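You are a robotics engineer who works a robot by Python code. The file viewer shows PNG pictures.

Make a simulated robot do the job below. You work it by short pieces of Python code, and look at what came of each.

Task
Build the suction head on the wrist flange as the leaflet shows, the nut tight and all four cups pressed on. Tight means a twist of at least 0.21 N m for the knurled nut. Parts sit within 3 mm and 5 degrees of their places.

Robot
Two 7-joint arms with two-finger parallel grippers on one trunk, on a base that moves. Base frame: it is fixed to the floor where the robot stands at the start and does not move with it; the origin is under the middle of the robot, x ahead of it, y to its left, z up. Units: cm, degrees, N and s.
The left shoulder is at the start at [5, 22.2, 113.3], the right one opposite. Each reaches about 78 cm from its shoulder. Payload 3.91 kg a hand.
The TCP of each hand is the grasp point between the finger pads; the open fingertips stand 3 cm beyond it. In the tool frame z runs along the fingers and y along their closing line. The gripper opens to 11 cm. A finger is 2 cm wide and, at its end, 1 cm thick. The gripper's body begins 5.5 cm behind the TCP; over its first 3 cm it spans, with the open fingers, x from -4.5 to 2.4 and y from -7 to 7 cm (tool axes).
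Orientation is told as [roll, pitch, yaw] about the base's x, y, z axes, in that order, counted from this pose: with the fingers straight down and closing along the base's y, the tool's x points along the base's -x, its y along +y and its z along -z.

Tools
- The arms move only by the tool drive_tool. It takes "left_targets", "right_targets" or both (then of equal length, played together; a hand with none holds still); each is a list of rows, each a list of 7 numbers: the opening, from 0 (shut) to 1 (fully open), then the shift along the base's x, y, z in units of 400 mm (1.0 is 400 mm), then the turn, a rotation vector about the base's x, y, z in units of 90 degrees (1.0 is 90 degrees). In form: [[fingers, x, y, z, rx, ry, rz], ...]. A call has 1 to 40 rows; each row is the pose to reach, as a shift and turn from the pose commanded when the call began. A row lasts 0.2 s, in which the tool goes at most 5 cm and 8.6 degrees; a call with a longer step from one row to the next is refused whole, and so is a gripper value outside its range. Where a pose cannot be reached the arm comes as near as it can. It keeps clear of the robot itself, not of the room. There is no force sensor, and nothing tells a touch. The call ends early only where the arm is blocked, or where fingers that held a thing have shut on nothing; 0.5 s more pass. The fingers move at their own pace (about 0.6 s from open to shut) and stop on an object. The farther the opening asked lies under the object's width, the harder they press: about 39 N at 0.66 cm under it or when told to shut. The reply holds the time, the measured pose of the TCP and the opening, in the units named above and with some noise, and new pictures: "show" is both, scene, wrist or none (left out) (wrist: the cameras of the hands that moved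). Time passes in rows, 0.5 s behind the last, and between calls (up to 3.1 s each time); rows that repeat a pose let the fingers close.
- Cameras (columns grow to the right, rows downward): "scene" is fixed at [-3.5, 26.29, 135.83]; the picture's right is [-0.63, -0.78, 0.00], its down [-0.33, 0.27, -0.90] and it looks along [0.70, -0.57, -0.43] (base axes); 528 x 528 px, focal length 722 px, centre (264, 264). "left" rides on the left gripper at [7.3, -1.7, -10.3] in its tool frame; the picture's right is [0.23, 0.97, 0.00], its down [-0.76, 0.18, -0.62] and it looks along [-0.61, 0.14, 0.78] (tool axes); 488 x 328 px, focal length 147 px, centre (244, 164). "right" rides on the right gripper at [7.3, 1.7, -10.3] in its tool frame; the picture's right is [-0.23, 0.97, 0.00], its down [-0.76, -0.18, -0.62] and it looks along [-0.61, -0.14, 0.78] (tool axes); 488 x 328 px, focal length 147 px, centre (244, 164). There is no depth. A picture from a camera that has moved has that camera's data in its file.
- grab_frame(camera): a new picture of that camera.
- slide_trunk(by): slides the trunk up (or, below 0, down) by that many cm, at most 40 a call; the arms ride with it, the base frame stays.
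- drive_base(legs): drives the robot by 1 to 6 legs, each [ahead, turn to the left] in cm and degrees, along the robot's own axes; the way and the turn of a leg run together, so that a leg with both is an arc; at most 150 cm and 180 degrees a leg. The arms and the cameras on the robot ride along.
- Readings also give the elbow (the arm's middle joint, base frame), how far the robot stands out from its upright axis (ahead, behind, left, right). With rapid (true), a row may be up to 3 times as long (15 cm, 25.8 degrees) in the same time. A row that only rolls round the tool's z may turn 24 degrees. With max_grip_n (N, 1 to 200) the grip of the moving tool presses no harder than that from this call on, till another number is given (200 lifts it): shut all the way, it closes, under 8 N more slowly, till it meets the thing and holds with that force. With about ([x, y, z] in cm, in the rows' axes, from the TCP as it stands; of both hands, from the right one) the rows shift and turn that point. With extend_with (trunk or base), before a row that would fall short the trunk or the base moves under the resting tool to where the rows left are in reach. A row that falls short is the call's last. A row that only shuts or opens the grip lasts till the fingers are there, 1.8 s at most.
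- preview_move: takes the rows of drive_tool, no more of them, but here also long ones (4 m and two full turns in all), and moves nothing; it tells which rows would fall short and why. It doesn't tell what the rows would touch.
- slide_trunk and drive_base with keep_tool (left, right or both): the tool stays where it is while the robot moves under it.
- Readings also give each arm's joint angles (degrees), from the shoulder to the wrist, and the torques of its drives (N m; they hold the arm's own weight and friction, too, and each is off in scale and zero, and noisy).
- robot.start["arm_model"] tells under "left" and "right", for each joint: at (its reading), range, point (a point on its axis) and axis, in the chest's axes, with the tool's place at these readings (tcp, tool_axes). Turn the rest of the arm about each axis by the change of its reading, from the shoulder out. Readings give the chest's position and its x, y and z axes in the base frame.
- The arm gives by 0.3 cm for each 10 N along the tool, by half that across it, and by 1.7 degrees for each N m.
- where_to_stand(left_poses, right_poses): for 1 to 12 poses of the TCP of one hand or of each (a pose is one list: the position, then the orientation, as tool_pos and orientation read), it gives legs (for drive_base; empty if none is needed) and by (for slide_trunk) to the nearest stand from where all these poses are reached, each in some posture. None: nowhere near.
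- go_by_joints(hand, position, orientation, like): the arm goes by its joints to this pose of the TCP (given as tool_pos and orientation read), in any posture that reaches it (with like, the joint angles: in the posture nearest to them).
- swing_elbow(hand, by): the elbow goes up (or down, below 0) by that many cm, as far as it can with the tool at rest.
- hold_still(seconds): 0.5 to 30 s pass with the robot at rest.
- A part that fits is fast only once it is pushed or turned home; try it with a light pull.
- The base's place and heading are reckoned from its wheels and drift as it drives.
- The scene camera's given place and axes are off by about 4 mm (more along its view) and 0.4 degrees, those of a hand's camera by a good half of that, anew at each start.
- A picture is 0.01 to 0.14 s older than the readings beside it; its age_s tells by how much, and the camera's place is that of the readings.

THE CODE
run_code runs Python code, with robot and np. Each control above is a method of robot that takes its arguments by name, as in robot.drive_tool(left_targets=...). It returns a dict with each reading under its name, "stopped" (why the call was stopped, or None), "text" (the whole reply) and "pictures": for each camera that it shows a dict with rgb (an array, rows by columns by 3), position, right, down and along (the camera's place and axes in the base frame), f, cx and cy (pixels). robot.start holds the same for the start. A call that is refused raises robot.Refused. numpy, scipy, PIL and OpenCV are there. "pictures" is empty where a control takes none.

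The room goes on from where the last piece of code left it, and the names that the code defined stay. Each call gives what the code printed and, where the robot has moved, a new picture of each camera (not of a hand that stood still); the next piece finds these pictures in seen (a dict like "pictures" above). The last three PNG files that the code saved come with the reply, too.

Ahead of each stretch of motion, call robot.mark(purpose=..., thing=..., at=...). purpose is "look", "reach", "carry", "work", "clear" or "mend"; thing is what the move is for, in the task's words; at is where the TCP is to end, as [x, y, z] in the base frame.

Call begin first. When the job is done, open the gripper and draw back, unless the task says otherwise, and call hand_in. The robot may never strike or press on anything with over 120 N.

Request:
begin()

```text
The code runs in /workdir/runs/start0.
time_s: 0.0
left_tool_pos: [40.31, -0.52, 115.61]
left_orientation: [0.0, 0.0, 0.0]
left_finger_gap: 10.99
left_joint angles: [113.7, 10.3, -80.0, 81.2, 111.7, -106.8, 76.2]
left_joint torques: [7.74, 0.21, 6.6, -2.18, -0.05, 0.01, 0.17]
left_elbow: [31.92, 25.66, 125.5]
right_tool_pos: [28.69, -36.57, 112.23]
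right_orientation: [0.0, 0.0, 0.0]
right_finger_gap: 10.99
right_joint angles: [12.3, 107.3, 15.7, 119.2, -60.4, 104.9, -146.3]
right_joint torques: [4.49, 8.02, 4.13, -2.03, -0.03, -0.06, -0.02]
right_elbow: [5.01, -50.58, 122.86]
trunk travel left (down, up): [-37.5, 10.7]
robot x, y, heading: [0.21, 0.41, 0.4]
stands out: [44.8, 29.3, 31.9, 57.5]
chest position: [0.03, -0.05, 113.31]
chest axes: [[1.0, 0.0, 0.0], [0.0, 1.0, 0.0], [0.0, 0.0, 1.0]]
at 0 s; pictures: scene, right, left
```

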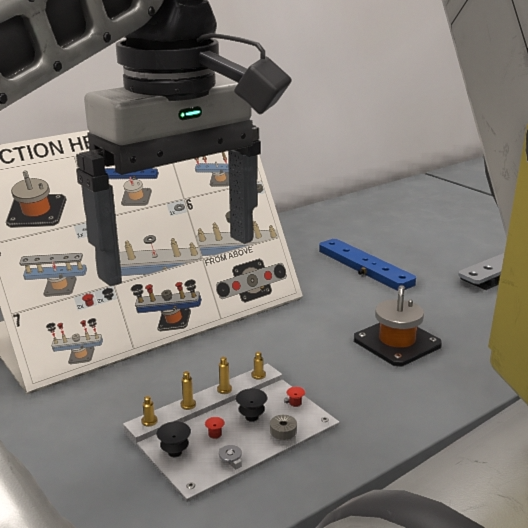

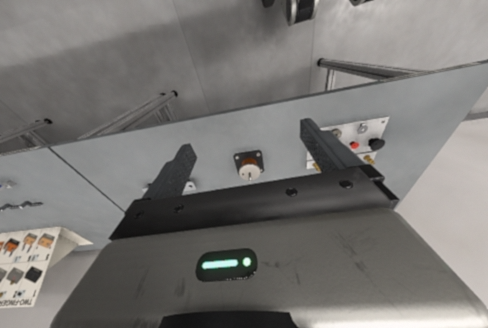

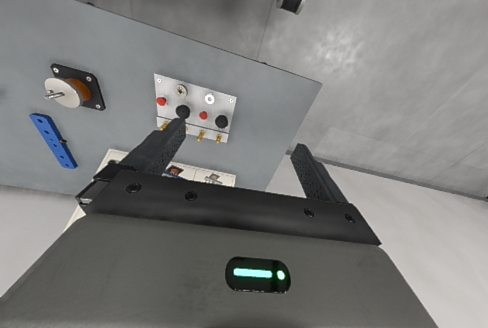

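```python
import cv2, json
from PIL import Image
print(robot.start.keys())
for k,v in robot.start['pictures'].items():
    print(k,{a:(b if a!='rgb' else b.shape) for a,b in v.items()})
print(robot.start['arm_model'])
def up(pic,box,s,name):
    im=pic['rgb'] if isinstance(pic,dict) else pic
    x0,y0,x1,y1=box
    c=im[y0:y1,x0:x1]
    c=cv2.resize(np.ascontiguousarray(c),None,fx=s,fy=s,interpolation=cv2.INTER_CUBIC)
    Image.fromarray(np.clip(c,0,255).astype(np.uint8)).save(name)
P=robot.start['pictures']
up(P['scene'],(0,120,310,400),4,'a.png')
up(P['scene'],(110,335,350,505),5,'b.png')
up(P['scene'],(300,220,528,380),5,'c.png')
```

```text
dict_keys(['stopped', 'text', 'time_s', 'left_tool_pos', 'left_orientation', 'left_finger_gap', 'left_joint angles', 'left_joint torques', 'left_elbow', 'right_tool_pos', 'right_orientation', 'right_finger_gap', 'right_joint angles', 'right_joint torques', 'right_elbow', 'trunk travel left (down, up)', 'robot x, y, heading', 'stands out', 'chest position', 'chest axes', 'pictures', 'arm_model'])
scene {'position': array([ -3.5 ,  26.29, 135.83]), 'right': array([-0.6295, -0.777 ,  0.    ]), 'down': array([-0.3344,  0.271 , -0.9026]), 'along': array([ 0.7013, -0.5682, -0.4304]), 'f': 722.5, 'cx': 264.0, 'cy': 264.0, 'age_s': 0.039, 'rgb': (528, 528, 3)}
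right {'position': array([ 21.5 , -34.84, 122.6 ]), 'right': array([ 0.2272,  0.9738, -0.002 ]), 'down': array([ 0.7626, -0.1767,  0.6223]), 'along': array([ 0.6056, -0.1429, -0.7828]), 'f': 146.9, 'cx': 244.0, 'cy': 164.0, 'age_s': 0.038, 'rgb': (328, 488, 3)}
left {'position': array([ 33.12,  -2.3 , 125.93]), 'right': array([-2.287e-01,  9.735e-01, -7.000e-04]), 'down': array([0.7617, 0.1793, 0.6227]), 'along': array([ 0.6063,  0.1419, -0.7825]), 'f': 146.9, 'cx': 244.0, 'cy': 164.0, 'age_s': 0.03, 'rgb': (328, 488, 3)}
{'left': {'at': [113.67, 10.29, -79.96, 81.2, 111.73, -106.77, 76.24], 'range': [[-66.0, 170.0], [-23.0, 147.0], [-147.0, 147.0], [2.0, 144.0], [-164.0, 164.0], [-115.0, 115.0], [-172.0, 172.0]], 'point': [[5.0, 15.78, 0.0], [5.0, 22.22, 0.0], [13.05, 23.82, 3.53], [32.0, 25.6, 12.21], [35.85, 17.68, 15.58], [40.32, -0.53, 21.22], [40.32, -0.53, 15.72]], 'axis': [[0.0, -1.0, 0.0], [-0.4014, 0.0, 0.9159], [-0.9012, -0.1787, -0.395], [0.4238, -0.1716, -0.8894], [-0.2279, 0.9301, -0.288], [-0.9712, -0.2381, -0.0006], [-0.0004, -0.0006, 1.0]], 'slides': [False, False, False, False, False, False, False], 'tcp': [40.32, -0.52, 2.22], 'tool_axes': [[-1.0, -0.0003, -0.0004], [-0.0003, 1.0, 0.0006], [0.0004, 0.0006, -1.0]]}, 'right': {'at': [12.33, 107.34, 15.69, 119.25, -60.37, 104.9, -146.28], 'range': [[-66.0, 170.0], [-23.0, 147.0], [-147.0, 147.0], [2.0, 144.0], [-164.0, 164.0], [-115.0, 115.0], [-172.0, 172.0]], 'point': [[5.0, -15.78, 0.0], [5.0, -22.22, 0.0], [4.43, -30.75, 2.6], [4.88, -50.47, 9.58], [13.04, -47.11, 12.91], [28.78, -36.6, 17.94], [28.77, -36.6, 12.44]], 'axis': [[0.0, -1.0, 0.0], [-0.9769, 0.0, -0.2136], [-0.0637, -0.9545, 0.2912], [-0.4604, 0.287, 0.84], [0.8036, 0.5367, 0.2571], [-0.5554, 0.8316, 0.0001], [0.0, 0.0, -1.0]], 'slides':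 [False, False, False, False, False, False, False], 'tcp': [28.77, -36.6, -1.06], 'tool_axes': [[-1.0, -0.0003, 0.0], [-0.0003, 1.0, 0.0], [0.0, 0.0, -1.0]]}}
at 0 s; pictures: a.png, b.png, c.png
```

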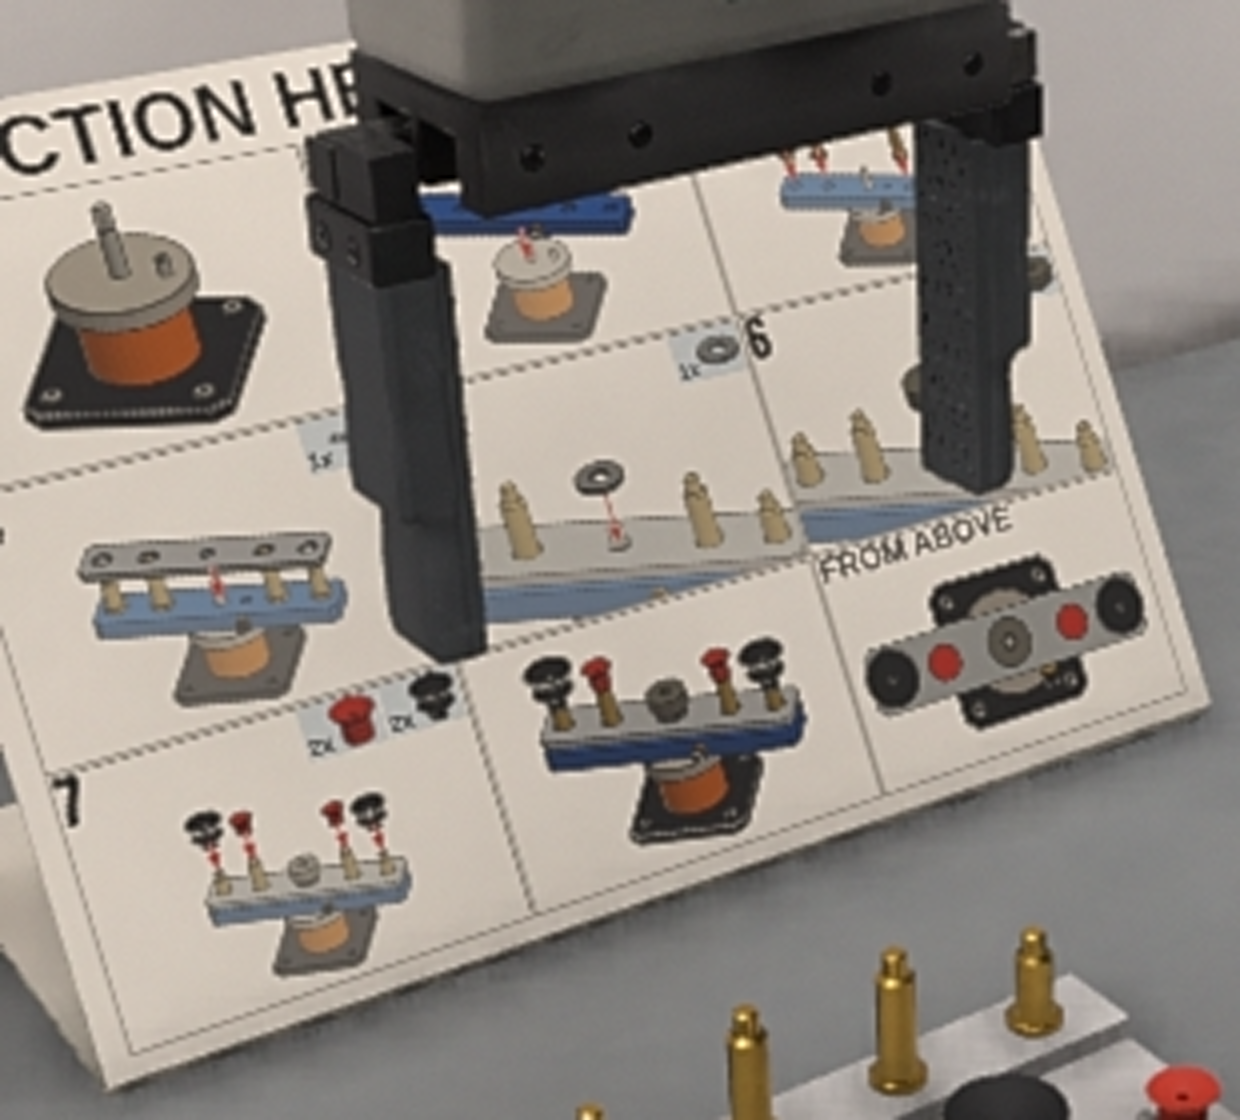

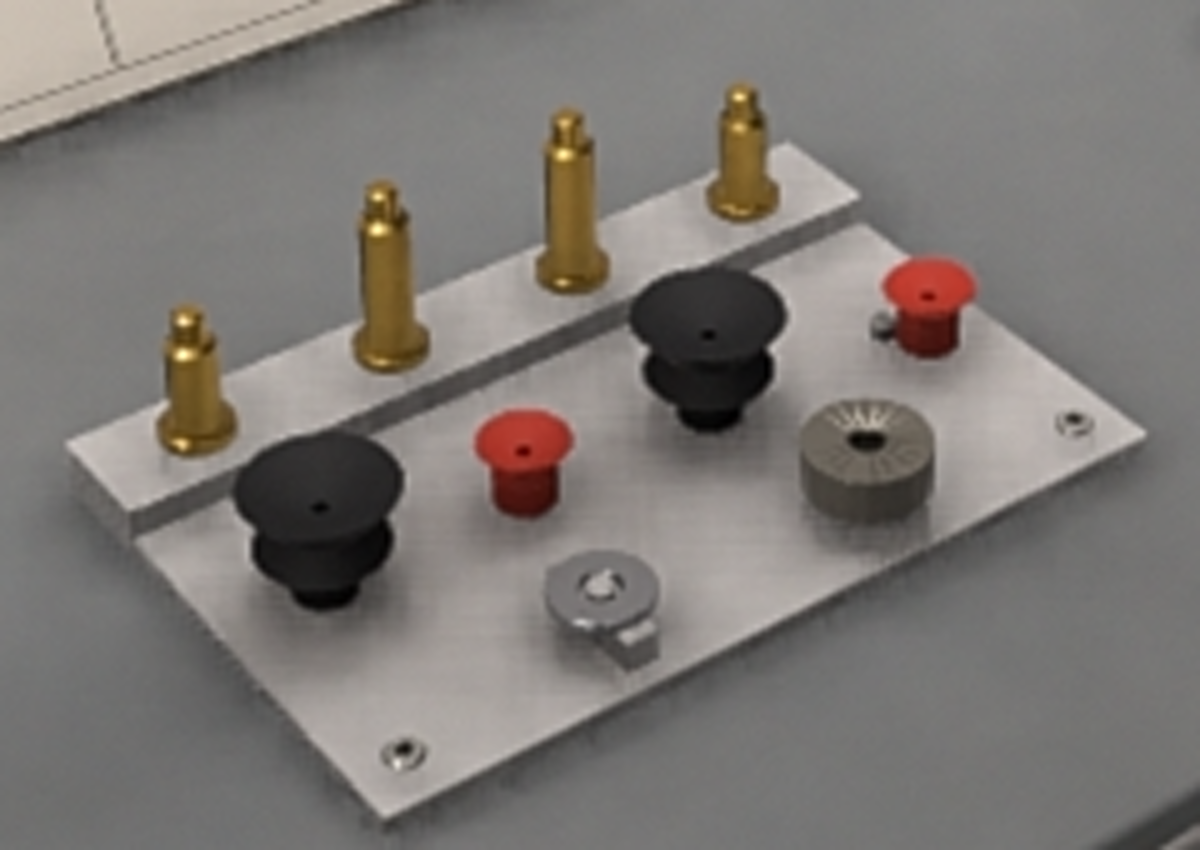

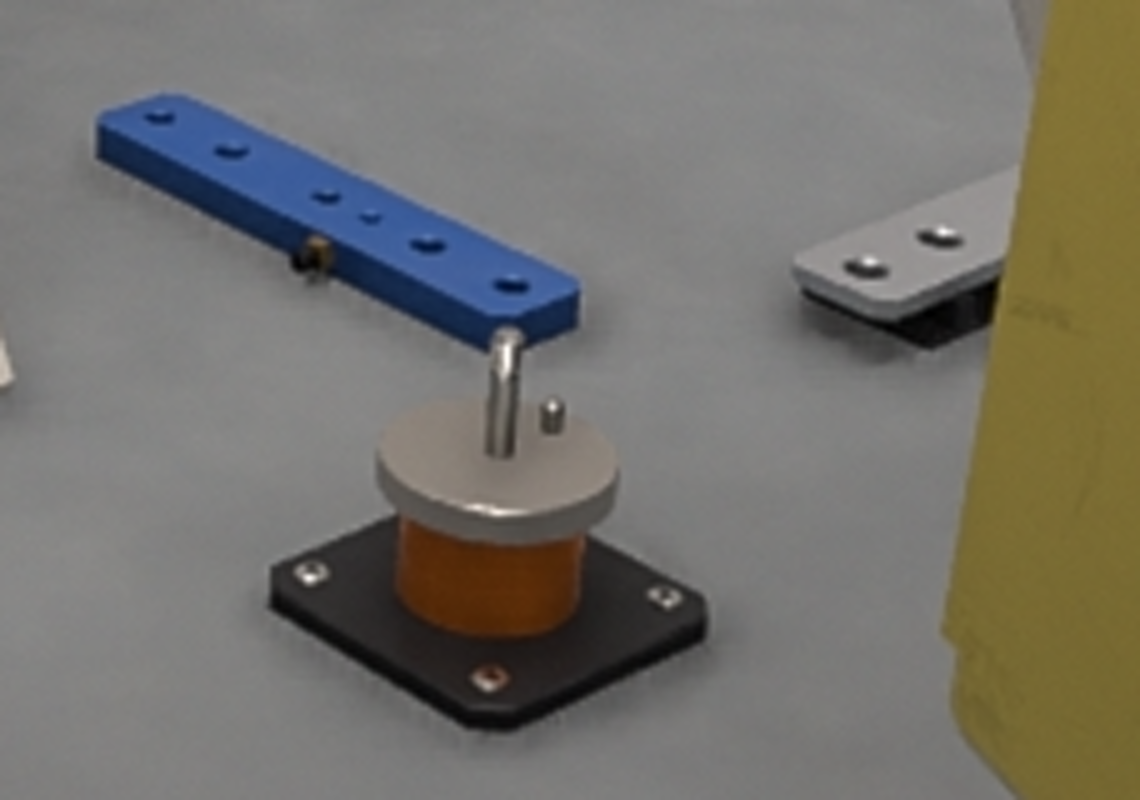

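```python
def stack(cam,n=8):
    ps=[robot.grab_frame(camera=cam) for _ in range(n)]
    pp=[p['pictures'][cam] for p in ps]
    q=dict(pp[-1])
    q['rgb']=np.mean([p['rgb'].astype(np.float32) for p in pp],0)
    for k in ['position','right','down','along']:
        q[k]=np.mean([np.array(p[k],float) for p in pp],0)
    q['sd']=np.std([np.array(p['position'],float) for p in pp],0)
    return q
r=robot.grab_frame(camera='left'); print(r['text'], r.keys())
S0=stack('scene');L0=stack('left');R0=stack('right')
for q in (S0,L0,R0): print({a:(b if a!='rgb' else b.shape) for a,b in q.items()})
up(L0,(10,40,260,200),5,'a.png')
up(R0,(150,100,410,220),5,'b.png')
up(S0,(0,0,528,528),2,'c.png')
```

```text
taken dict_keys(['stopped', 'text', 'taken', 'pictures'])
{'position': array([ -3.5 ,  26.29, 135.83]), 'right': array([-0.6295, -0.777 ,  0.    ]), 'down': array([-0.3344,  0.271 , -0.9026]), 'along': array([ 0.7013, -0.5682, -0.4304]), 'f': 722.5, 'cx': 264.0, 'cy': 264.0, 'age_s': 0.039, 'rgb': (528, 528, 3), 'sd': array([0.00000000e+00, 3.55271368e-15, 0.00000000e+00])}
{'position': array([ 33.12,  -2.3 , 125.93]), 'right': array([-2.287e-01,  9.735e-01, -7.000e-04]), 'down': array([0.7617, 0.1793, 0.6227]), 'along': array([ 0.6063,  0.1419, -0.7825]), 'f': 146.9, 'cx': 244.0, 'cy': 164.0, 'age_s': 0.03, 'rgb': (328, 488, 3), 'sd': array([0.00000000e+00, 4.44089210e-16, 2.84217094e-14])}
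{'position': array([ 21.5 , -34.84, 122.6 ]), 'right': array([ 0.2272,  0.9738, -0.002 ]), 'down': array([ 0.7626, -0.1767,  0.6223]), 'along': array([ 0.6056, -0.1429, -0.7828]), 'f': 146.9, 'cx': 244.0, 'cy': 164.0, 'age_s': 0.038, 'rgb': (328, 488, 3), 'sd': array([0.00000000e+00, 0.00000000e+00, 1.42108547e-14])}
at 0 s; pictures: a.png, b.png, c.png
```

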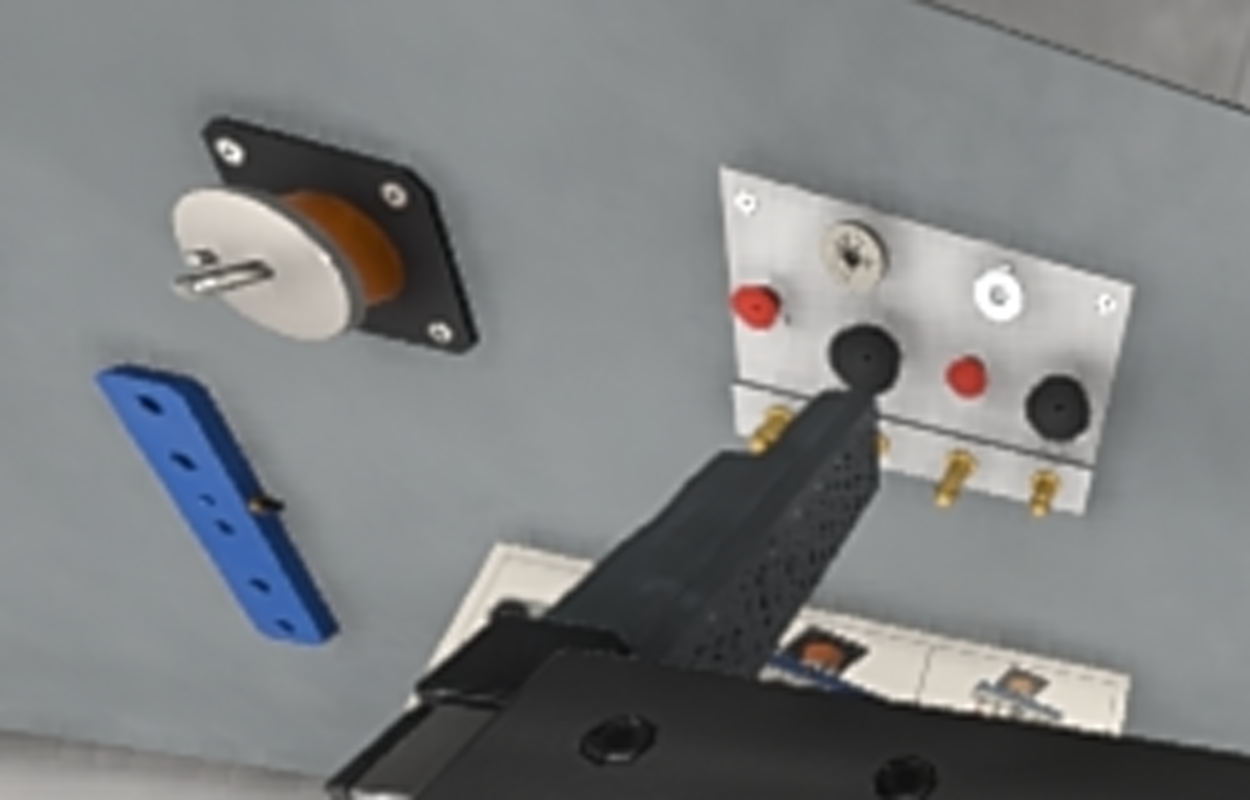

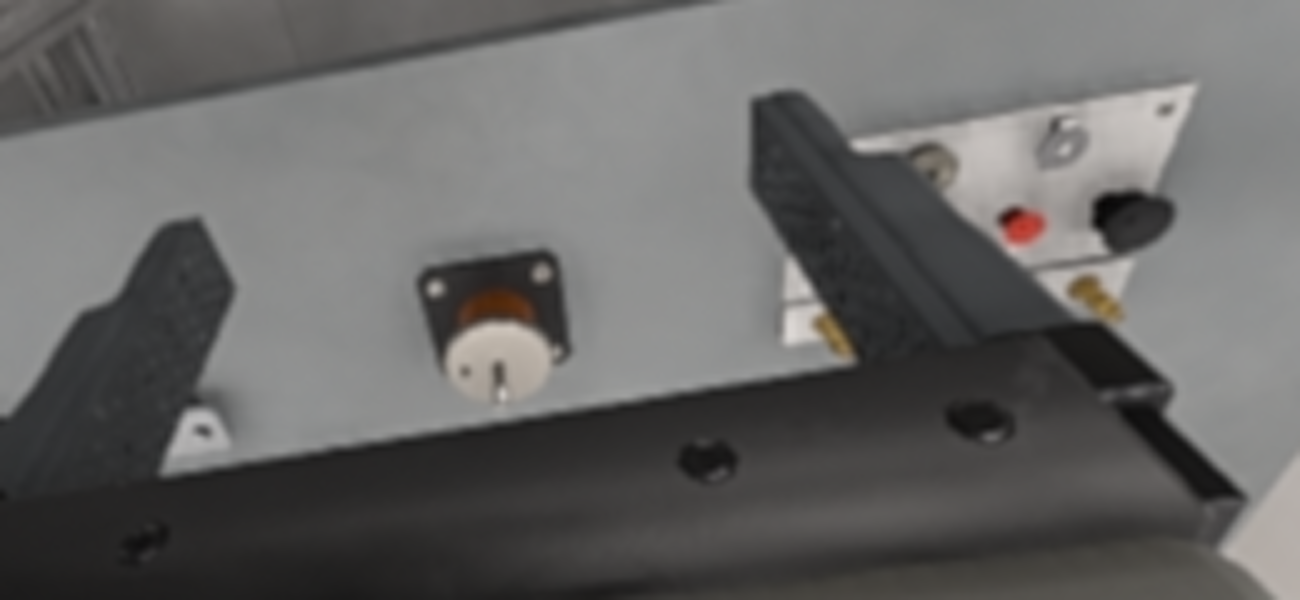

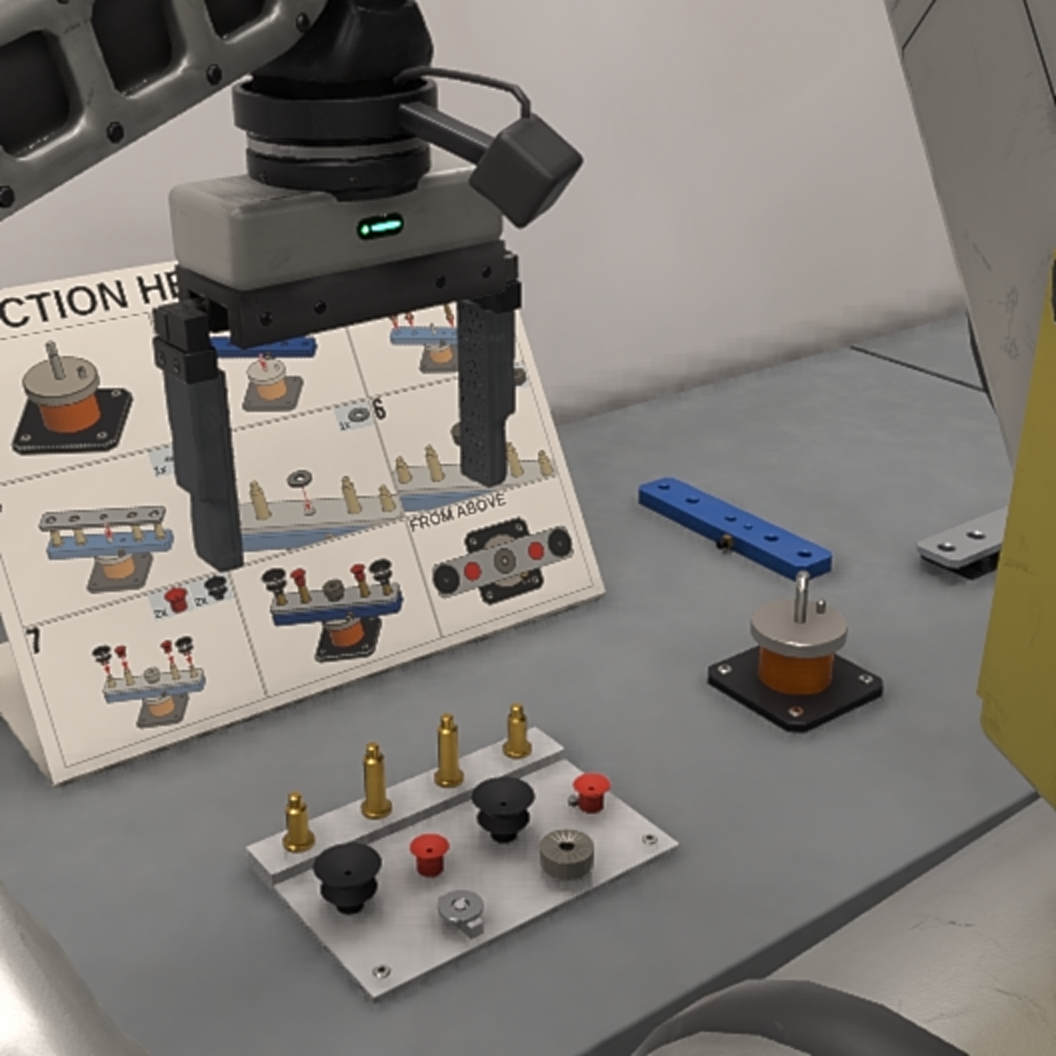

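```python
from scipy.spatial.transform import Rotation as Rot
from scipy.optimize import least_squares
np.set_printoptions(precision=3,suppress=True,linewidth=150)
def ray(p,u,v):
    d=np.array(p['along'])+np.array(p['right'])*(u-p['cx'])/p['f']+np.array(p['down'])*(v-p['cy'])/p['f']
    return np.array(p['position'],float),d/np.linalg.norm(d)
def proj(p,X):
    d=np.array(X,float)-np.array(p['position'])
    z=d@np.array(p['along'])
    return np.stack([p['cx']+p['f']*(d@np.array(p['right']))/z,p['cy']+p['f']*(d@np.array(p['down']))/z],-1)
def onz(p,u,v,z):
    o,d=ray(p,u,v);return o+d*(z-o[2])/d[2]
def tri(obs):
    A=np.zeros((3,3));b=np.zeros(3)
    for p,(u,v) in obs:
        o,d=ray(p,u,v);M=np.eye(3)-np.outer(d,d);A+=M;b+=M@o
    X=np.linalg.solve(A,b)
    return X,[np.round(proj(p,X)-np.array(uv),2) for p,uv in obs]
def px(x0,y0,s): return lambda X,Y:(x0+X/s,y0+Y/s)
sb=px(110,335,5);sc=px(300,220,5);la=px(10,40,5);rb=px(150,100,5)
pts={
'tscrewL':[(S0,sb(403,752)),(L0,la(1105,302)),(R0,rb(1166,108))],
'tscrewR':[(S0,sb(1075,422)),(L0,la(746,202))],
'tcL':[(S0,sb(385,818)),(L0,la(1133,287)),(R0,rb(1198,83))],
'tcR':[(S0,sb(1147,433)),(L0,la(721,166))],
'railL':[(S0,sb(68,443)),(L0,la(1083,513))],
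'railR':[(S0,sb(787,143)),(L0,la(735,433)),(R0,rb(783,345))],
'fs1':[(S0,sc(311,573)),(L0,la(440,331)),(R0,rb(557,352))],
'fs2':[(S0,sc(489,678)),(L0,la(393,194)),(R0,rb(542,272))],
'fs3':[(S0,sc(664,596)),(L0,la(230,151)),(R0,rb(436,288))],
'studtop':[(S0,sc(507,335)),(L0,la(183,288)),(R0,rb(502,396))],
'studbase':[(S0,sc(500,452)),(L0,la(263,269)),(R0,rb(499,366))],
'pintop':[(S0,sc(553,402)),(L0,la(194,258))],
'bh1':[(S0,sc(159,118)),(L0,la(286,626))],
'bh2':[(S0,sc(232,151)),(L0,la(260,584))],
'bhc':[(S0,sc(326,196)),(L0,la(224,527))],
'bhp':[(S0,sc(371,217)),(L0,la(207,500))],
'bh3':[(S0,sc(428,244)),(L0,la(183,461))],
'bh4':[(S0,sc(511,285)),(L0,la(149,404))],
'blackL':[(S0,sb(319,487)),(L0,la(1058,408))],
'blackR':[(S0,sb(709,314)),(L0,la(865,358))],
'redL':[(S0,sb(524,440)),(L0,la(967,378))],
'redR':[(S0,sb(929,285)),(L0,la(754,307))],
'nut':[(S0,sb(867,440)),(L0,la(852,257))],
'washer':[(S0,sb(602,585)),(L0,la(998,295))],
's1top':[(S0,sb(186,315)),(L0,la(1041,510))],
's2top':[(S0,sb(380,190)),(L0,la(944,500))],
}
for k,o in pts.items():
    X,e=tri(o);print(k,X,e)
```

```text
tscrewL [44.488 -2.973 85.203] [array([-1.49, -3.68]), array([ 0.74, -0.31]), array([-1.09, -0.83])]
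tscrewR [ 44.406 -21.589  83.898] [array([ 0.21, -0.05]), array([0.11, 0.08])]
tcL [43.425 -1.731 85.051] [array([-2.39, -4.13]), array([ 0.6 , -0.51]), array([-1.19, -0.99])]
tcR [ 43.043 -22.571  83.93 ] [array([ 0.27, -0.08]), array([0.15, 0.1 ])]
railL [57.409 -2.466 84.927] [array([-2.37, -0.9 ]), array([-0.46, -0.77])]
railR [ 56.109 -22.333  85.922] [array([-1.37, -4.73]), array([ 1.32, -0.69]), array([-0.89, -0.83])]
fs1 [ 53.61  -36.762  85.818] [array([-1.47, -4.17]), array([ 1.79, -0.89]), array([-0.75, -0.53])]
fs2 [ 47.154 -36.663  85.695] [array([-1.33, -4.06]), array([ 2.15, -0.66]), array([-0.83, -0.53])]
fs3 [ 46.892 -43.261  85.707] [array([-1.57, -3.71]), array([ 2.29, -0.79]), array([-0.82, -0.41])]
studtop [ 50.107 -39.917  93.213] [array([-0.73, -2.94]), array([ 2.82, -1.75]), array([-0.62,  0.64])]
studbase [ 50.351 -40.109  89.799] [array([-1.87, -4.36]), array([ 2.05, -0.94]), array([-0.82, -0.77])]
pintop [ 51.22  -43.952  89.118] [array([ 1.23, -0.95]), array([1.49, 0.38])]
bh1 [ 83.678 -60.674  81.692] [array([ 0.71, -0.41]), array([0.58, 0.08])]
bh2 [ 78.74  -59.521  82.438] [array([ 0.81, -0.52]), array([0.73, 0.09])]
bhc [ 73.264 -58.646  82.954] [array([ 1.06, -0.76]), array([1.06, 0.12])]
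bhp [ 71.117 -58.596  82.959] [array([ 1.03, -0.77]), array([1.06, 0.13])]
bh3 [ 67.771 -57.758  83.478] [array([ 1.19, -0.94]), array([1.3 , 0.16])]
bh4 [ 63.772 -57.304  83.659] [array([ 1.23, -1.03]), array([1.46, 0.2 ])]
blackL [50.084 -4.737 87.005] [array([-1.02, -0.22]), array([-0.24, -0.34])]
blackR [ 49.791 -15.034  86.871] [array([-0.48, -0.01]), array([-0.16, -0.16])]
redL [50.118 -9.994 85.624] [array([-1.12, -0.13]), array([-0.31, -0.37])]
redR [ 49.058 -21.135  85.33 ] [array([-0.01, -0.01]), array([ 0., -0.])]
nut [ 45.265 -15.939  85.626] [array([-0.25,  0.02]), array([-0.09, -0.09])]
washer [45.471 -8.724 85.271] [array([-0.83, -0.05]), array([-0.23, -0.29])]
s1top [55.87  -4.881 88.156] [array([-2.19, -0.75]), array([-0.48, -0.75])]
s2top [ 56.006 -10.217  89.063] [array([-1.53, -0.37]), array([-0.41, -0.52])]
at 0 s; pictures: none, as the robot has not moved
```

```python
a=robot.grab_frame(camera='right')['pictures']['right']['rgb'].astype(float);b=robot.grab_frame(camera='right')['pictures']['right']['rgb'].astype(float)
print('diff',np.abs(a-b).mean())
from scipy.ndimage import map_coordinates, gaussian_filter
def edgepts(pic,p0,p1,w=4,n=40):
    g=pic['rgb'].astype(float).mean(2)
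    p0=np.array(p0,float);p1=np.array(p1,float);t=(p1-p0)/np.linalg.norm(p1-p0);nn=np.array([-t[1],t[0]])
    out=[]
    s=np.arange(-w,w+.01,.1)
    for a in np.linspace(0,1,n):
        c=p0+a*(p1-p0)
        prof=0
        for k in (-2,-1,0,1,2):
            q=c+k*t+s[:,None]*nn
            prof=prof+map_coordinates(g,[q[:,1]-.5,q[:,0]-.5],order=3)
        out.append(s[np.argmax(np.abs(np.gradient(prof)))])
    return np.array(out)
print(edgepts(R0,(4,153.5),(484,62),4,30))
print(edgepts(L0,(70,0),(320,83),4,30))
up(R0,(0,0,488,328),3,'a.png');up(L0,(0,0,488,328),3,'b.png')
for uv in [(4,153.5),(244,107),(484,62)]: print(onz(R0,*uv,84.5))
for uv in [(70,0),(322,83),(266,189),(0,185)]: print(onz(L0,*uv,84.5))
for uv in [sc(866,267),sc(940,237),sc(159,118),sc(326,196),sc(511,285)]: print(onz(S0,*uv,85.8))
```

```text
diff 7.883407053845128
[ 2.5  2.3 -0.7  2.1  2.1  2.1  2.   2.   2.   2.1  2.   1.9  1.9  1.9  1.9  1.9  1.9  1.9  1.8  1.9 -1.2 -1.1 -1.3  2.   2.1  2.2  2.1 -1.3 -1.5
 -1.6]
[ 0.5 -1.8 -1.5 -1.  -0.9 -0.9 -0.8 -0.8 -0.7 -0.7 -0.7 -0.5 -0.4 -0.5 -0.3 -0.3 -0.3 -0.1 -0.1 -0.1  0.   0.1  0.  -1.4 -1.3 -1.2 -1.1 -0.9 -0.8
 -0.6]
[  29.818 -114.425   84.5  ]
[ 33.02  -37.605  84.5  ]
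[35.489 14.288 84.5  ]
[ 33.872 -36.282  84.5  ]
[35.506 18.298 84.5  ]
[76.084 17.184 84.5  ]
[ 98.651 -89.038  84.5  ]
[ 54.738 -63.062  85.8  ]
[ 54.577 -66.694  85.8  ]
[ 77.018 -53.869  85.8  ]
[ 69.039 -53.733  85.8  ]
[ 60.894 -53.458  85.8  ]
at 0 s; pictures: a.png, b.png
```

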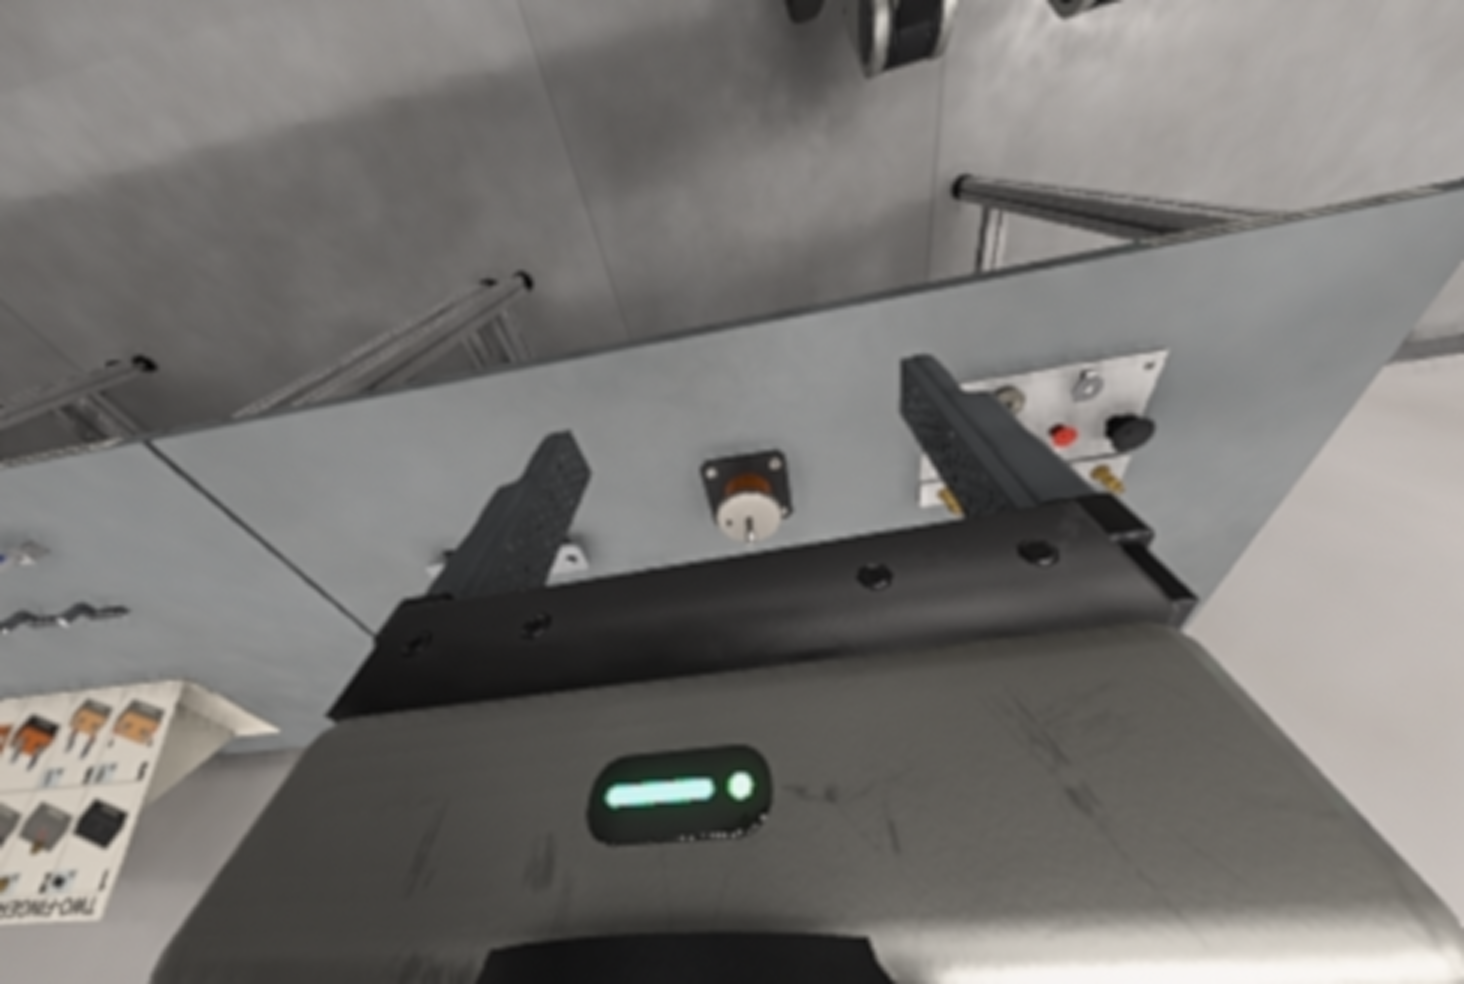

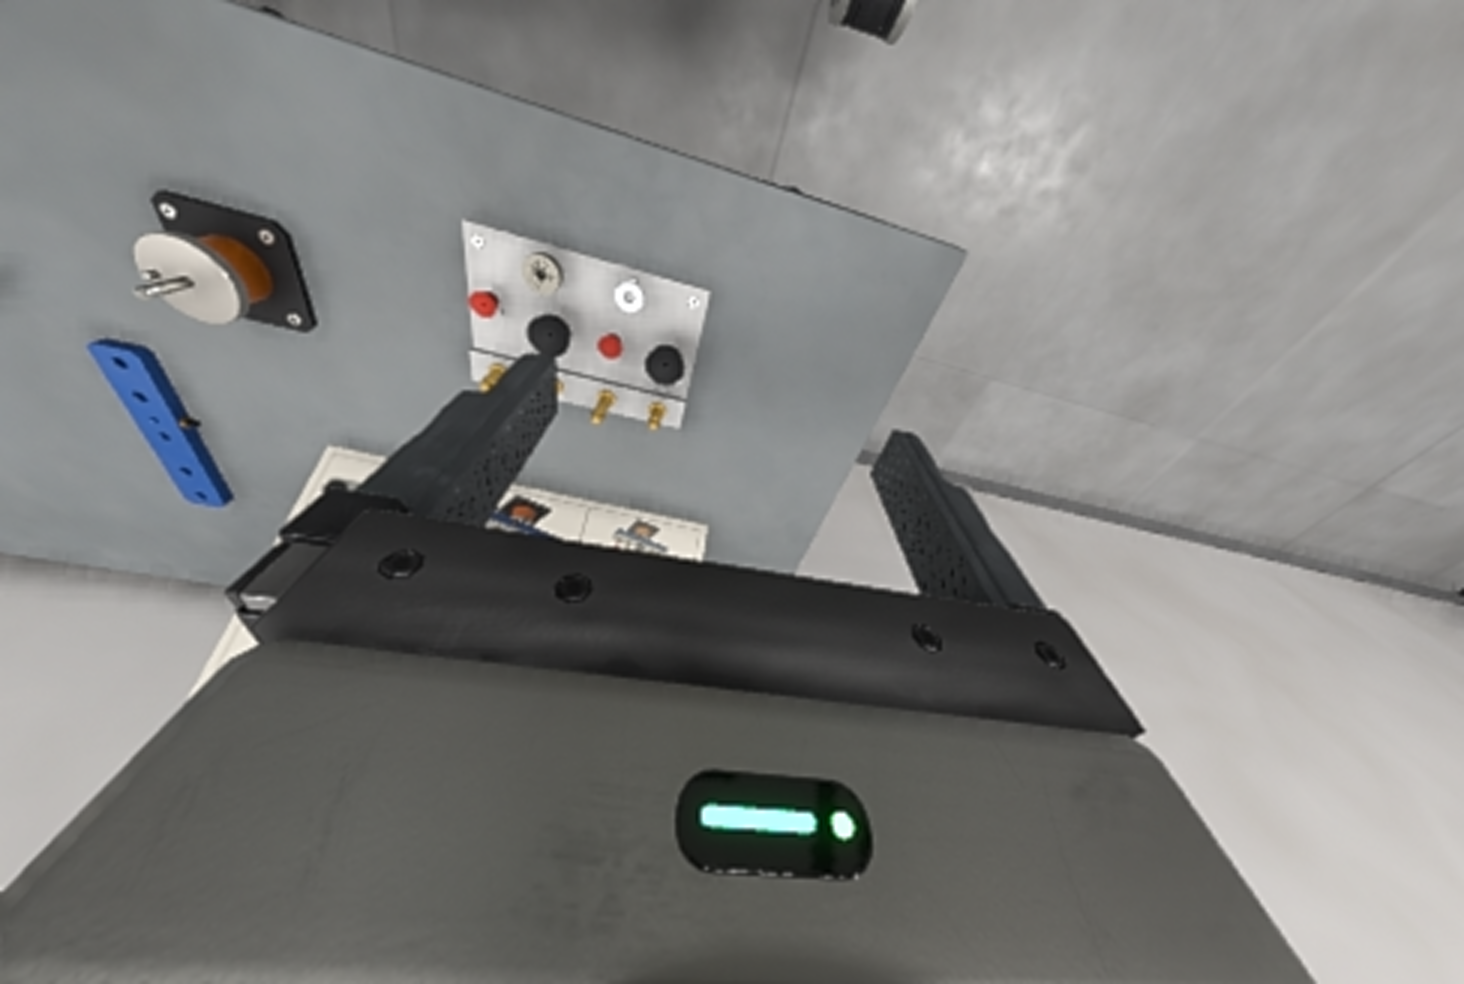

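```python
print(onz(R0,300,24,5),onz(L0,297,14,5),onz(R0,320,62,0),onz(R0,175,93,0))
print('leaflet',onz(S0,28,391,85),onz(S0,302,296,85))
r=robot.where_to_stand(right_poses=[[71.5,-53.7,88,0,0,0],[54.5,-71,89,0,0,90],[56,-5,90,0,0,90],[50.3,-40,95,0,0,90],[50.3,-48,97,0,0,90]])
print(r['text'])
r=robot.preview_move(left_targets=[[1,-10.3/40,31/40,-4/40,0,0,20/90]]);print(r['text'])
```

```text
[18.547 -0.949  5.   ] [11.469 24.13   5.   ] [41.024 13.92   0.   ] [ 36.256 -93.148   0.   ]
leaflet [69.686  3.271 85.   ] [ 67.106 -38.23   85.   ]
legs: [[0.0, -45.0], [21.21, 0.0], [0.0, 60.0]]
by: 0.0
every row is in reach
at 0 s; pictures: scene
```

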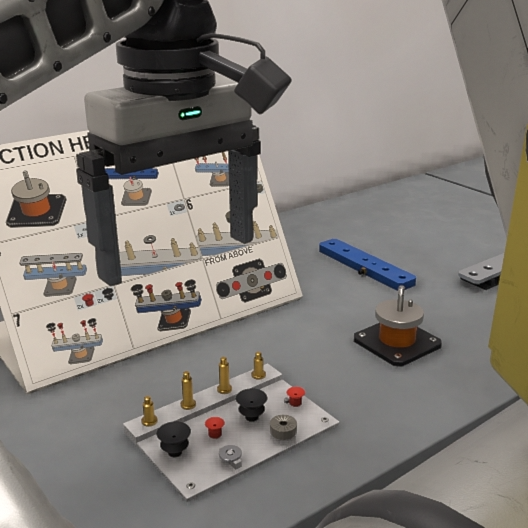

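```python
R0T=np.diag([-1.,1.,-1.])
CMD={'left':{'p':np.array([40.35,-0.55,115.6]),'R':Rot.identity(),'g':1.0},
     'right':{'p':np.array([28.75,-36.58,112.26]),'R':Rot.identity(),'g':1.0}}
LOG=[]
def ori(yaw,pitch=0,roll=0): return Rot.from_euler('xyz',[roll,pitch,yaw],degrees=True)
def torows(hand,poses):
    c=CMD[hand];rows=[]
    prev=np.zeros(3)
    for p,R,g in poses:
        rv=(R*c['R'].inv()).as_rotvec(degrees=True)
        n=np.linalg.norm(rv)
        if n>1e-6:
            cands=[rv+k*360*rv/n for k in (-2,-1,0,1)]
            rv=min(cands,key=lambda x:np.linalg.norm(x-prev))
        prev=rv
        rows.append([float(g)]+[float(x) for x in (np.array(p)-c['p'])/40]+[float(x) for x in rv/90])
    return rows
def report(r,hand='right'):
    print('t',r['time_s'],'stop',r['stopped'],'pos',r[hand+'_tool_pos'],'ori',r[hand+'_orientation'],'gap',r[hand+'_finger_gap'])
    print('   cmd',CMD[hand]['p'],'q',r[hand+'_joint angles'],'tau',r[hand+'_joint torques'],'chest',r['chest position'])
def play(hand,poses,**kw):
    rows=torows(hand,poses)
    r=robot.drive_tool(**{hand+'_targets':rows},**kw)
    p,R,g=poses[-1]
    CMD[hand]={'p':np.array(p,float),'R':R,'g':g}
    LOG.append((hand,dict(CMD[hand]),{k:v for k,v in r.items() if k!='pictures'}))
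    report(r,hand)
    if r['stopped']: print('!!!',r['text'])
    return r
def path(hand,wps,vmax=4.0,wmax=7.5,blend=2.5,start=None,nmin=2):
    """wps: list of (p,R,g); rounded corners, eased at both ends"""
    c=CMD[hand] if start is None else start
    W=[(c['p'],c['R'],c['g'])]+[(np.array(p,float),R,g) for p,R,g in wps]
    V=[];prev=np.zeros(3)
    for p,R,g in W:
        rv=(R*c['R'].inv()).as_rotvec(degrees=True);n=np.linalg.norm(rv)
        if n>1e-6: rv=min([rv+k*360*rv/n for k in (-1,0,1)],key=lambda x:np.linalg.norm(x-prev))
        prev=rv;V.append(np.r_[p,rv,g])
    V=np.array(V)
    def dist(a,b): return max(np.linalg.norm(a[:3]-b[:3])/vmax,np.linalg.norm(a[3:6]-b[3:6])/wmax,1e-6)
    D=[V[0]]
    for i in range(1,len(V)-1):
        la_=np.linalg.norm(V[i][:3]-V[i-1][:3])+1e-9;lb=np.linalg.norm(V[i+1][:3]-V[i][:3])+1e-9
        a=V[i]+(V[i-1]-V[i])*min(.45,blend/la_);b=V[i]+(V[i+1]-V[i])*min(.45,blend/lb)
        for t in np.linspace(0,1,12): D.append((1-t)**2*a+2*t*(1-t)*V[i]+t*t*b)
    D.append(V[-1]);D=np.array(D)
    s=np.r_[0,np.cumsum([dist(D[i],D[i+1]) for i in range(len(D)-1)])]
    n=nmin
    while True:
        w=np.minimum(1,np.minimum((np.arange(n)+1)/3.,(n-np.arange(n))/3.5))
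        if w.sum()>=s[-1]: break
        n+=1
    ss=np.cumsum(w)/w.sum()*s[-1]
    out=[]
    for x in ss:
        v=np.array([np.interp(x,s,D[:,k]) for k in range(7)])
        out.append((v[:3],Rot.from_rotvec(v[3:6],degrees=True)*c['R'],float(np.clip(v[6],0,1))))
    return out
def go(hand,wps,vmax=4.0,wmax=7.5,blend=2.5,**kw):
    return play(hand,path(hand,wps,vmax,wmax,blend),**kw)
robot.mark(purpose='clear',thing='leaflet and parts tray (left hand out of the way)',at=[29,31,112])
r=go('left',[([29,31,112],ori(20),1.0)])
print(r['text'])
S1=stack('scene',16)
up(S1,(0,100,310,400),4,'a.png')
# rectified leaflet
```

```text
t 2.6 stop None pos [29.01, 30.98, 111.95] ori [0.0, 0.2, 19.7] gap 10.99
   cmd [ 29.  31. 112.] q [120.1, 76.6, -83.2, 123.8, 118.1, -115.2, 73.7] tau [3.39, -4.73, 5.29, -2.84, -0.12, -0.02, 0.16] chest [0.03, -0.04, 113.32]
time_s: 2.6
left_tool_pos: [29.01, 30.98, 111.95]
left_orientation: [0.0, 0.2, 19.7]
left_finger_gap: 10.99
left_joint angles: [120.1, 76.6, -83.2, 123.8, 118.1, -115.2, 73.7]
left_joint torques: [3.39, -4.73, 5.29, -2.84, -0.12, -0.02, 0.16]
left_elbow: [12.61, 50.3, 118.19]
right_tool_pos: [28.69, -36.56, 112.23]
right_orientation: [0.0, 0.0, 0.0]
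right_finger_gap: 10.99
right_joint angles: [12.3, 107.3, 15.7, 119.2, -60.4, 104.9, -146.3]
right_joint torques: [4.32, 8.41, 4.16, -1.83, -0.04, -0.07, -0.02]
right_elbow: [5.01, -50.58, 122.86]
left joints allow a turn about the tool's z of: [240.0, -100.0]
trunk travel left (down, up): [-37.5, 10.7]
robot x, y, heading: [0.21, 0.41, 0.4]
stands out: [33.8, 29.3, 57.1, 57.5]
chest position: [0.03, -0.04, 113.32]
chest axes: [[1.0, 0.0, 0.0001], [0.0, 1.0, -0.0002], [-0.0001, 0.0002, 1.0]]
at 3 s; pictures: scene, left, a.png
```

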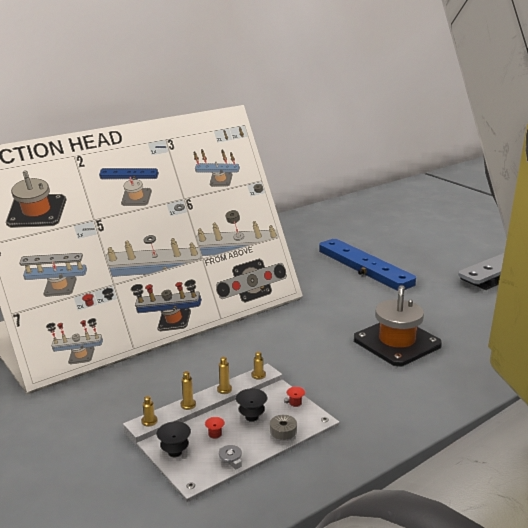

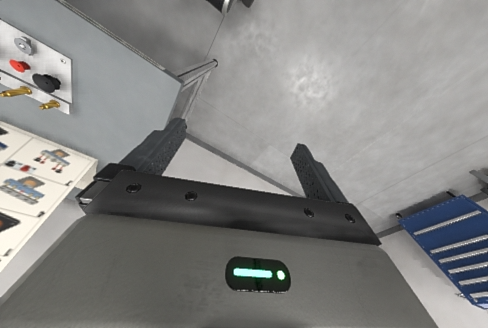

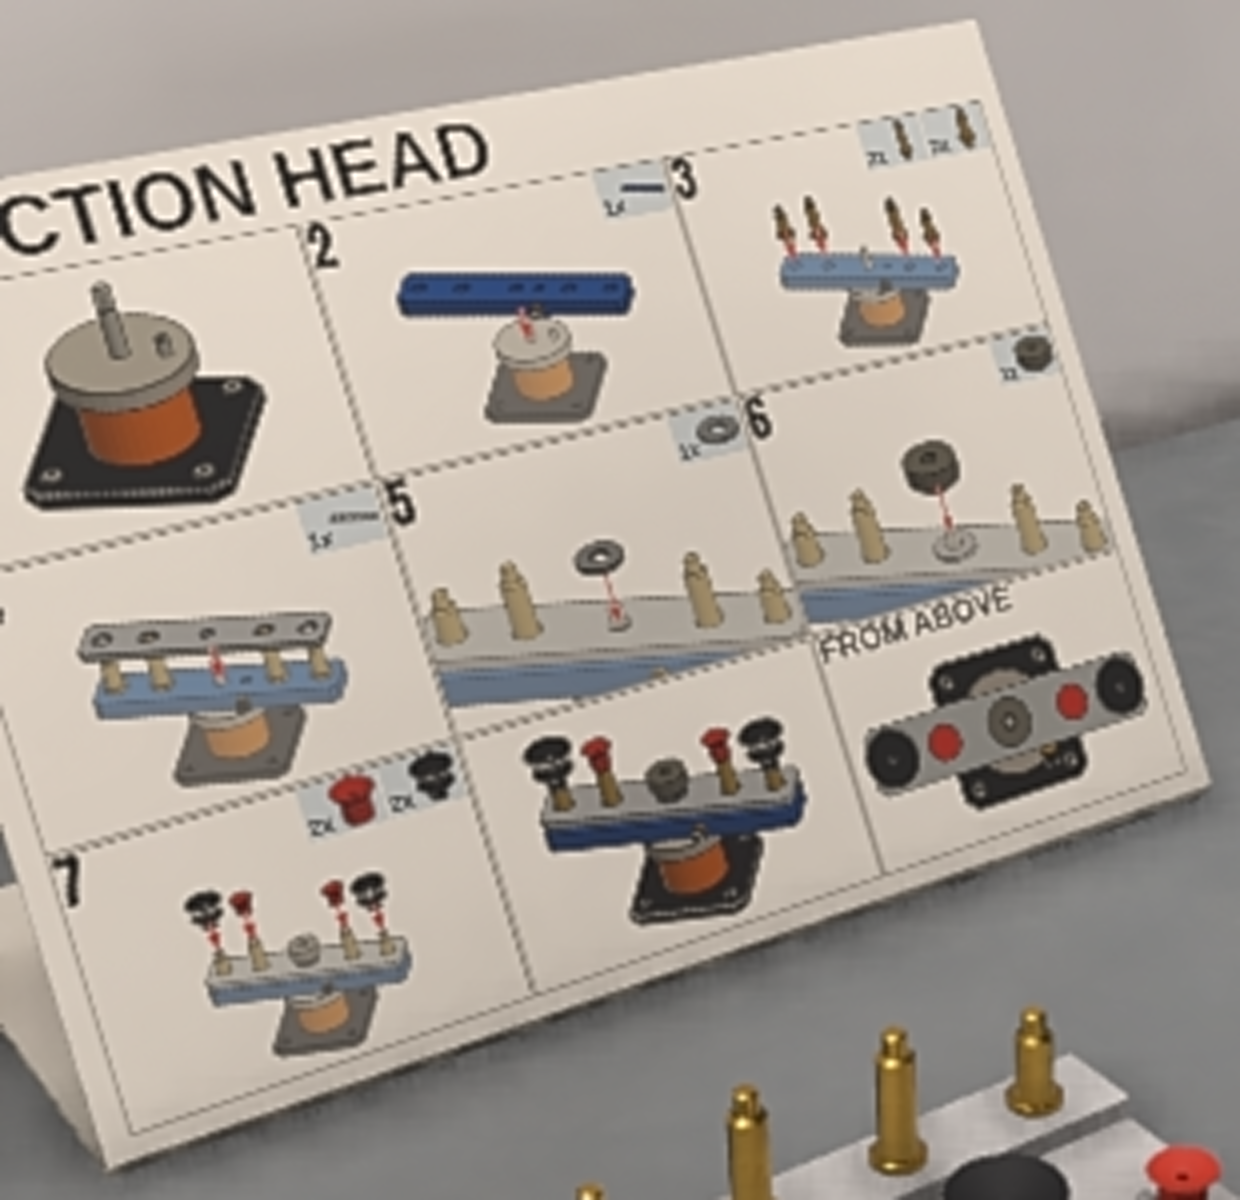

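```python
L1=stack('left',16); R0=stack('right',16)
e=Rot.from_euler('z',12,degrees=True).apply([28.7,-36.6,112.2])+[8,-17,0]
robot.mark(purpose='reach',thing='blue bar of the suction head',at=[float(x) for x in e])
r=robot.drive_base(legs=[[0,-65],[18.8,0],[0,77]])
print(r['text']);rB=r
print({a:b for a,b in r['pictures']['scene'].items() if a!='rgb'})
```

```text
time_s: 10.3
left_tool_pos: [30.6, 18.47, 112.11]
left_orientation: [0.0, -0.1, 31.2]
left_finger_gap: 10.99
left_joint angles: [120.0, 76.6, -83.0, 123.9, 117.9, -115.1, 74.2]
left_joint torques: [3.4, -4.51, 5.08, -2.69, -0.08, 0.02, 0.23]
left_elbow: [10.79, 34.69, 117.74]
right_tool_pos: [43.36, -47.83, 112.32]
right_orientation: [0.1, 0.0, 11.1]
right_finger_gap: 10.99
right_joint angles: [12.4, 107.2, 15.6, 119.3, -60.4, 105.0, -146.3]
right_joint torques: [4.75, 7.53, 4.02, -1.82, -0.04, -0.05, -0.03]
right_elbow: [22.7, -65.95, 122.83]
trunk travel left (down, up): [-37.5, 10.7]
robot x, y, heading: [7.93, -17.55, 11.0]
stands out: [33.8, 29.3, 57.0, 57.6]
chest position: [8.01, -17.43, 113.32]
chest axes: [[0.9814, 0.1922, 0.0], [-0.1922, 0.9814, 0.0002], [0.0, -0.0002, 1.0]]
{'position': array([ -3.5 ,  26.29, 135.83]), 'right': array([-0.629, -0.777,  0.   ]), 'down': array([-0.334,  0.271, -0.903]), 'along': array([ 0.701, -0.568, -0.43 ]), 'f': 722.5, 'cx': 264.0, 'cy': 264.0, 'age_s': 0.044}
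at 10 s; pictures: scene, right, left
```

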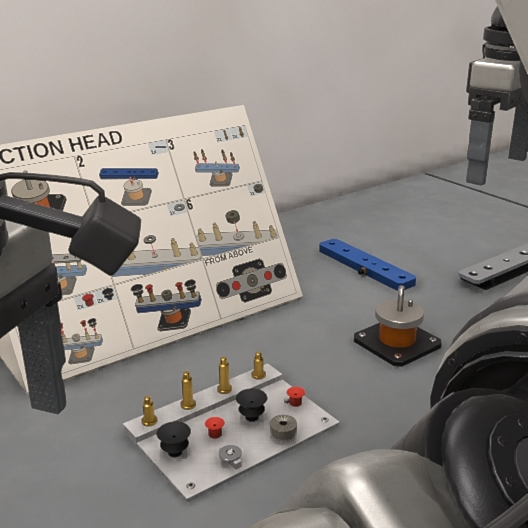

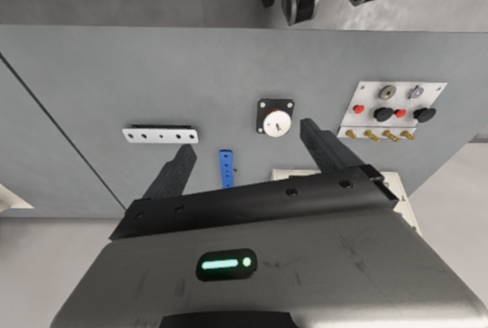

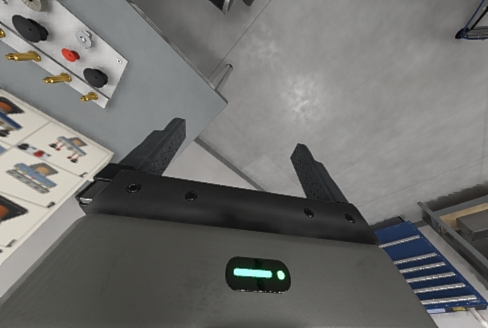

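```python
S2=stack('scene',24);R2=stack('right',24);L2=stack('left',24)
for q in (R2,L2): print({a:(b if a!='rgb' else b.shape) for a,b in q.items()})
up(R2,(110,85,310,195),7,'a.png')
up(R2,(325,70,455,150),10,'b.png')
up(L2,(0,0,140,120),9,'c.png')
```

```text
{'position': array([ 35.96, -47.64, 122.52]), 'right': array([ 0.035,  0.999, -0.001]), 'down': array([ 0.781, -0.027,  0.624]), 'along': array([ 0.623, -0.022, -0.782]), 'f': 146.9, 'cx': 244.0, 'cy': 164.0, 'age_s': 0.043, 'rgb': (328, 488, 3), 'sd': array([0., 0., 0.])}
{'position': array([ 25.34,  13.3 , 122.38]), 'right': array([-0.699,  0.715, -0.   ]), 'down': array([0.558, 0.545, 0.626]), 'along': array([ 0.448,  0.437, -0.78 ]), 'f': 146.9, 'cx': 244.0, 'cy': 164.0, 'age_s': 0.034, 'rgb': (328, 488, 3), 'sd': array([0., 0., 0.])}
at 10 s; pictures: a.png, b.png, c.png
```

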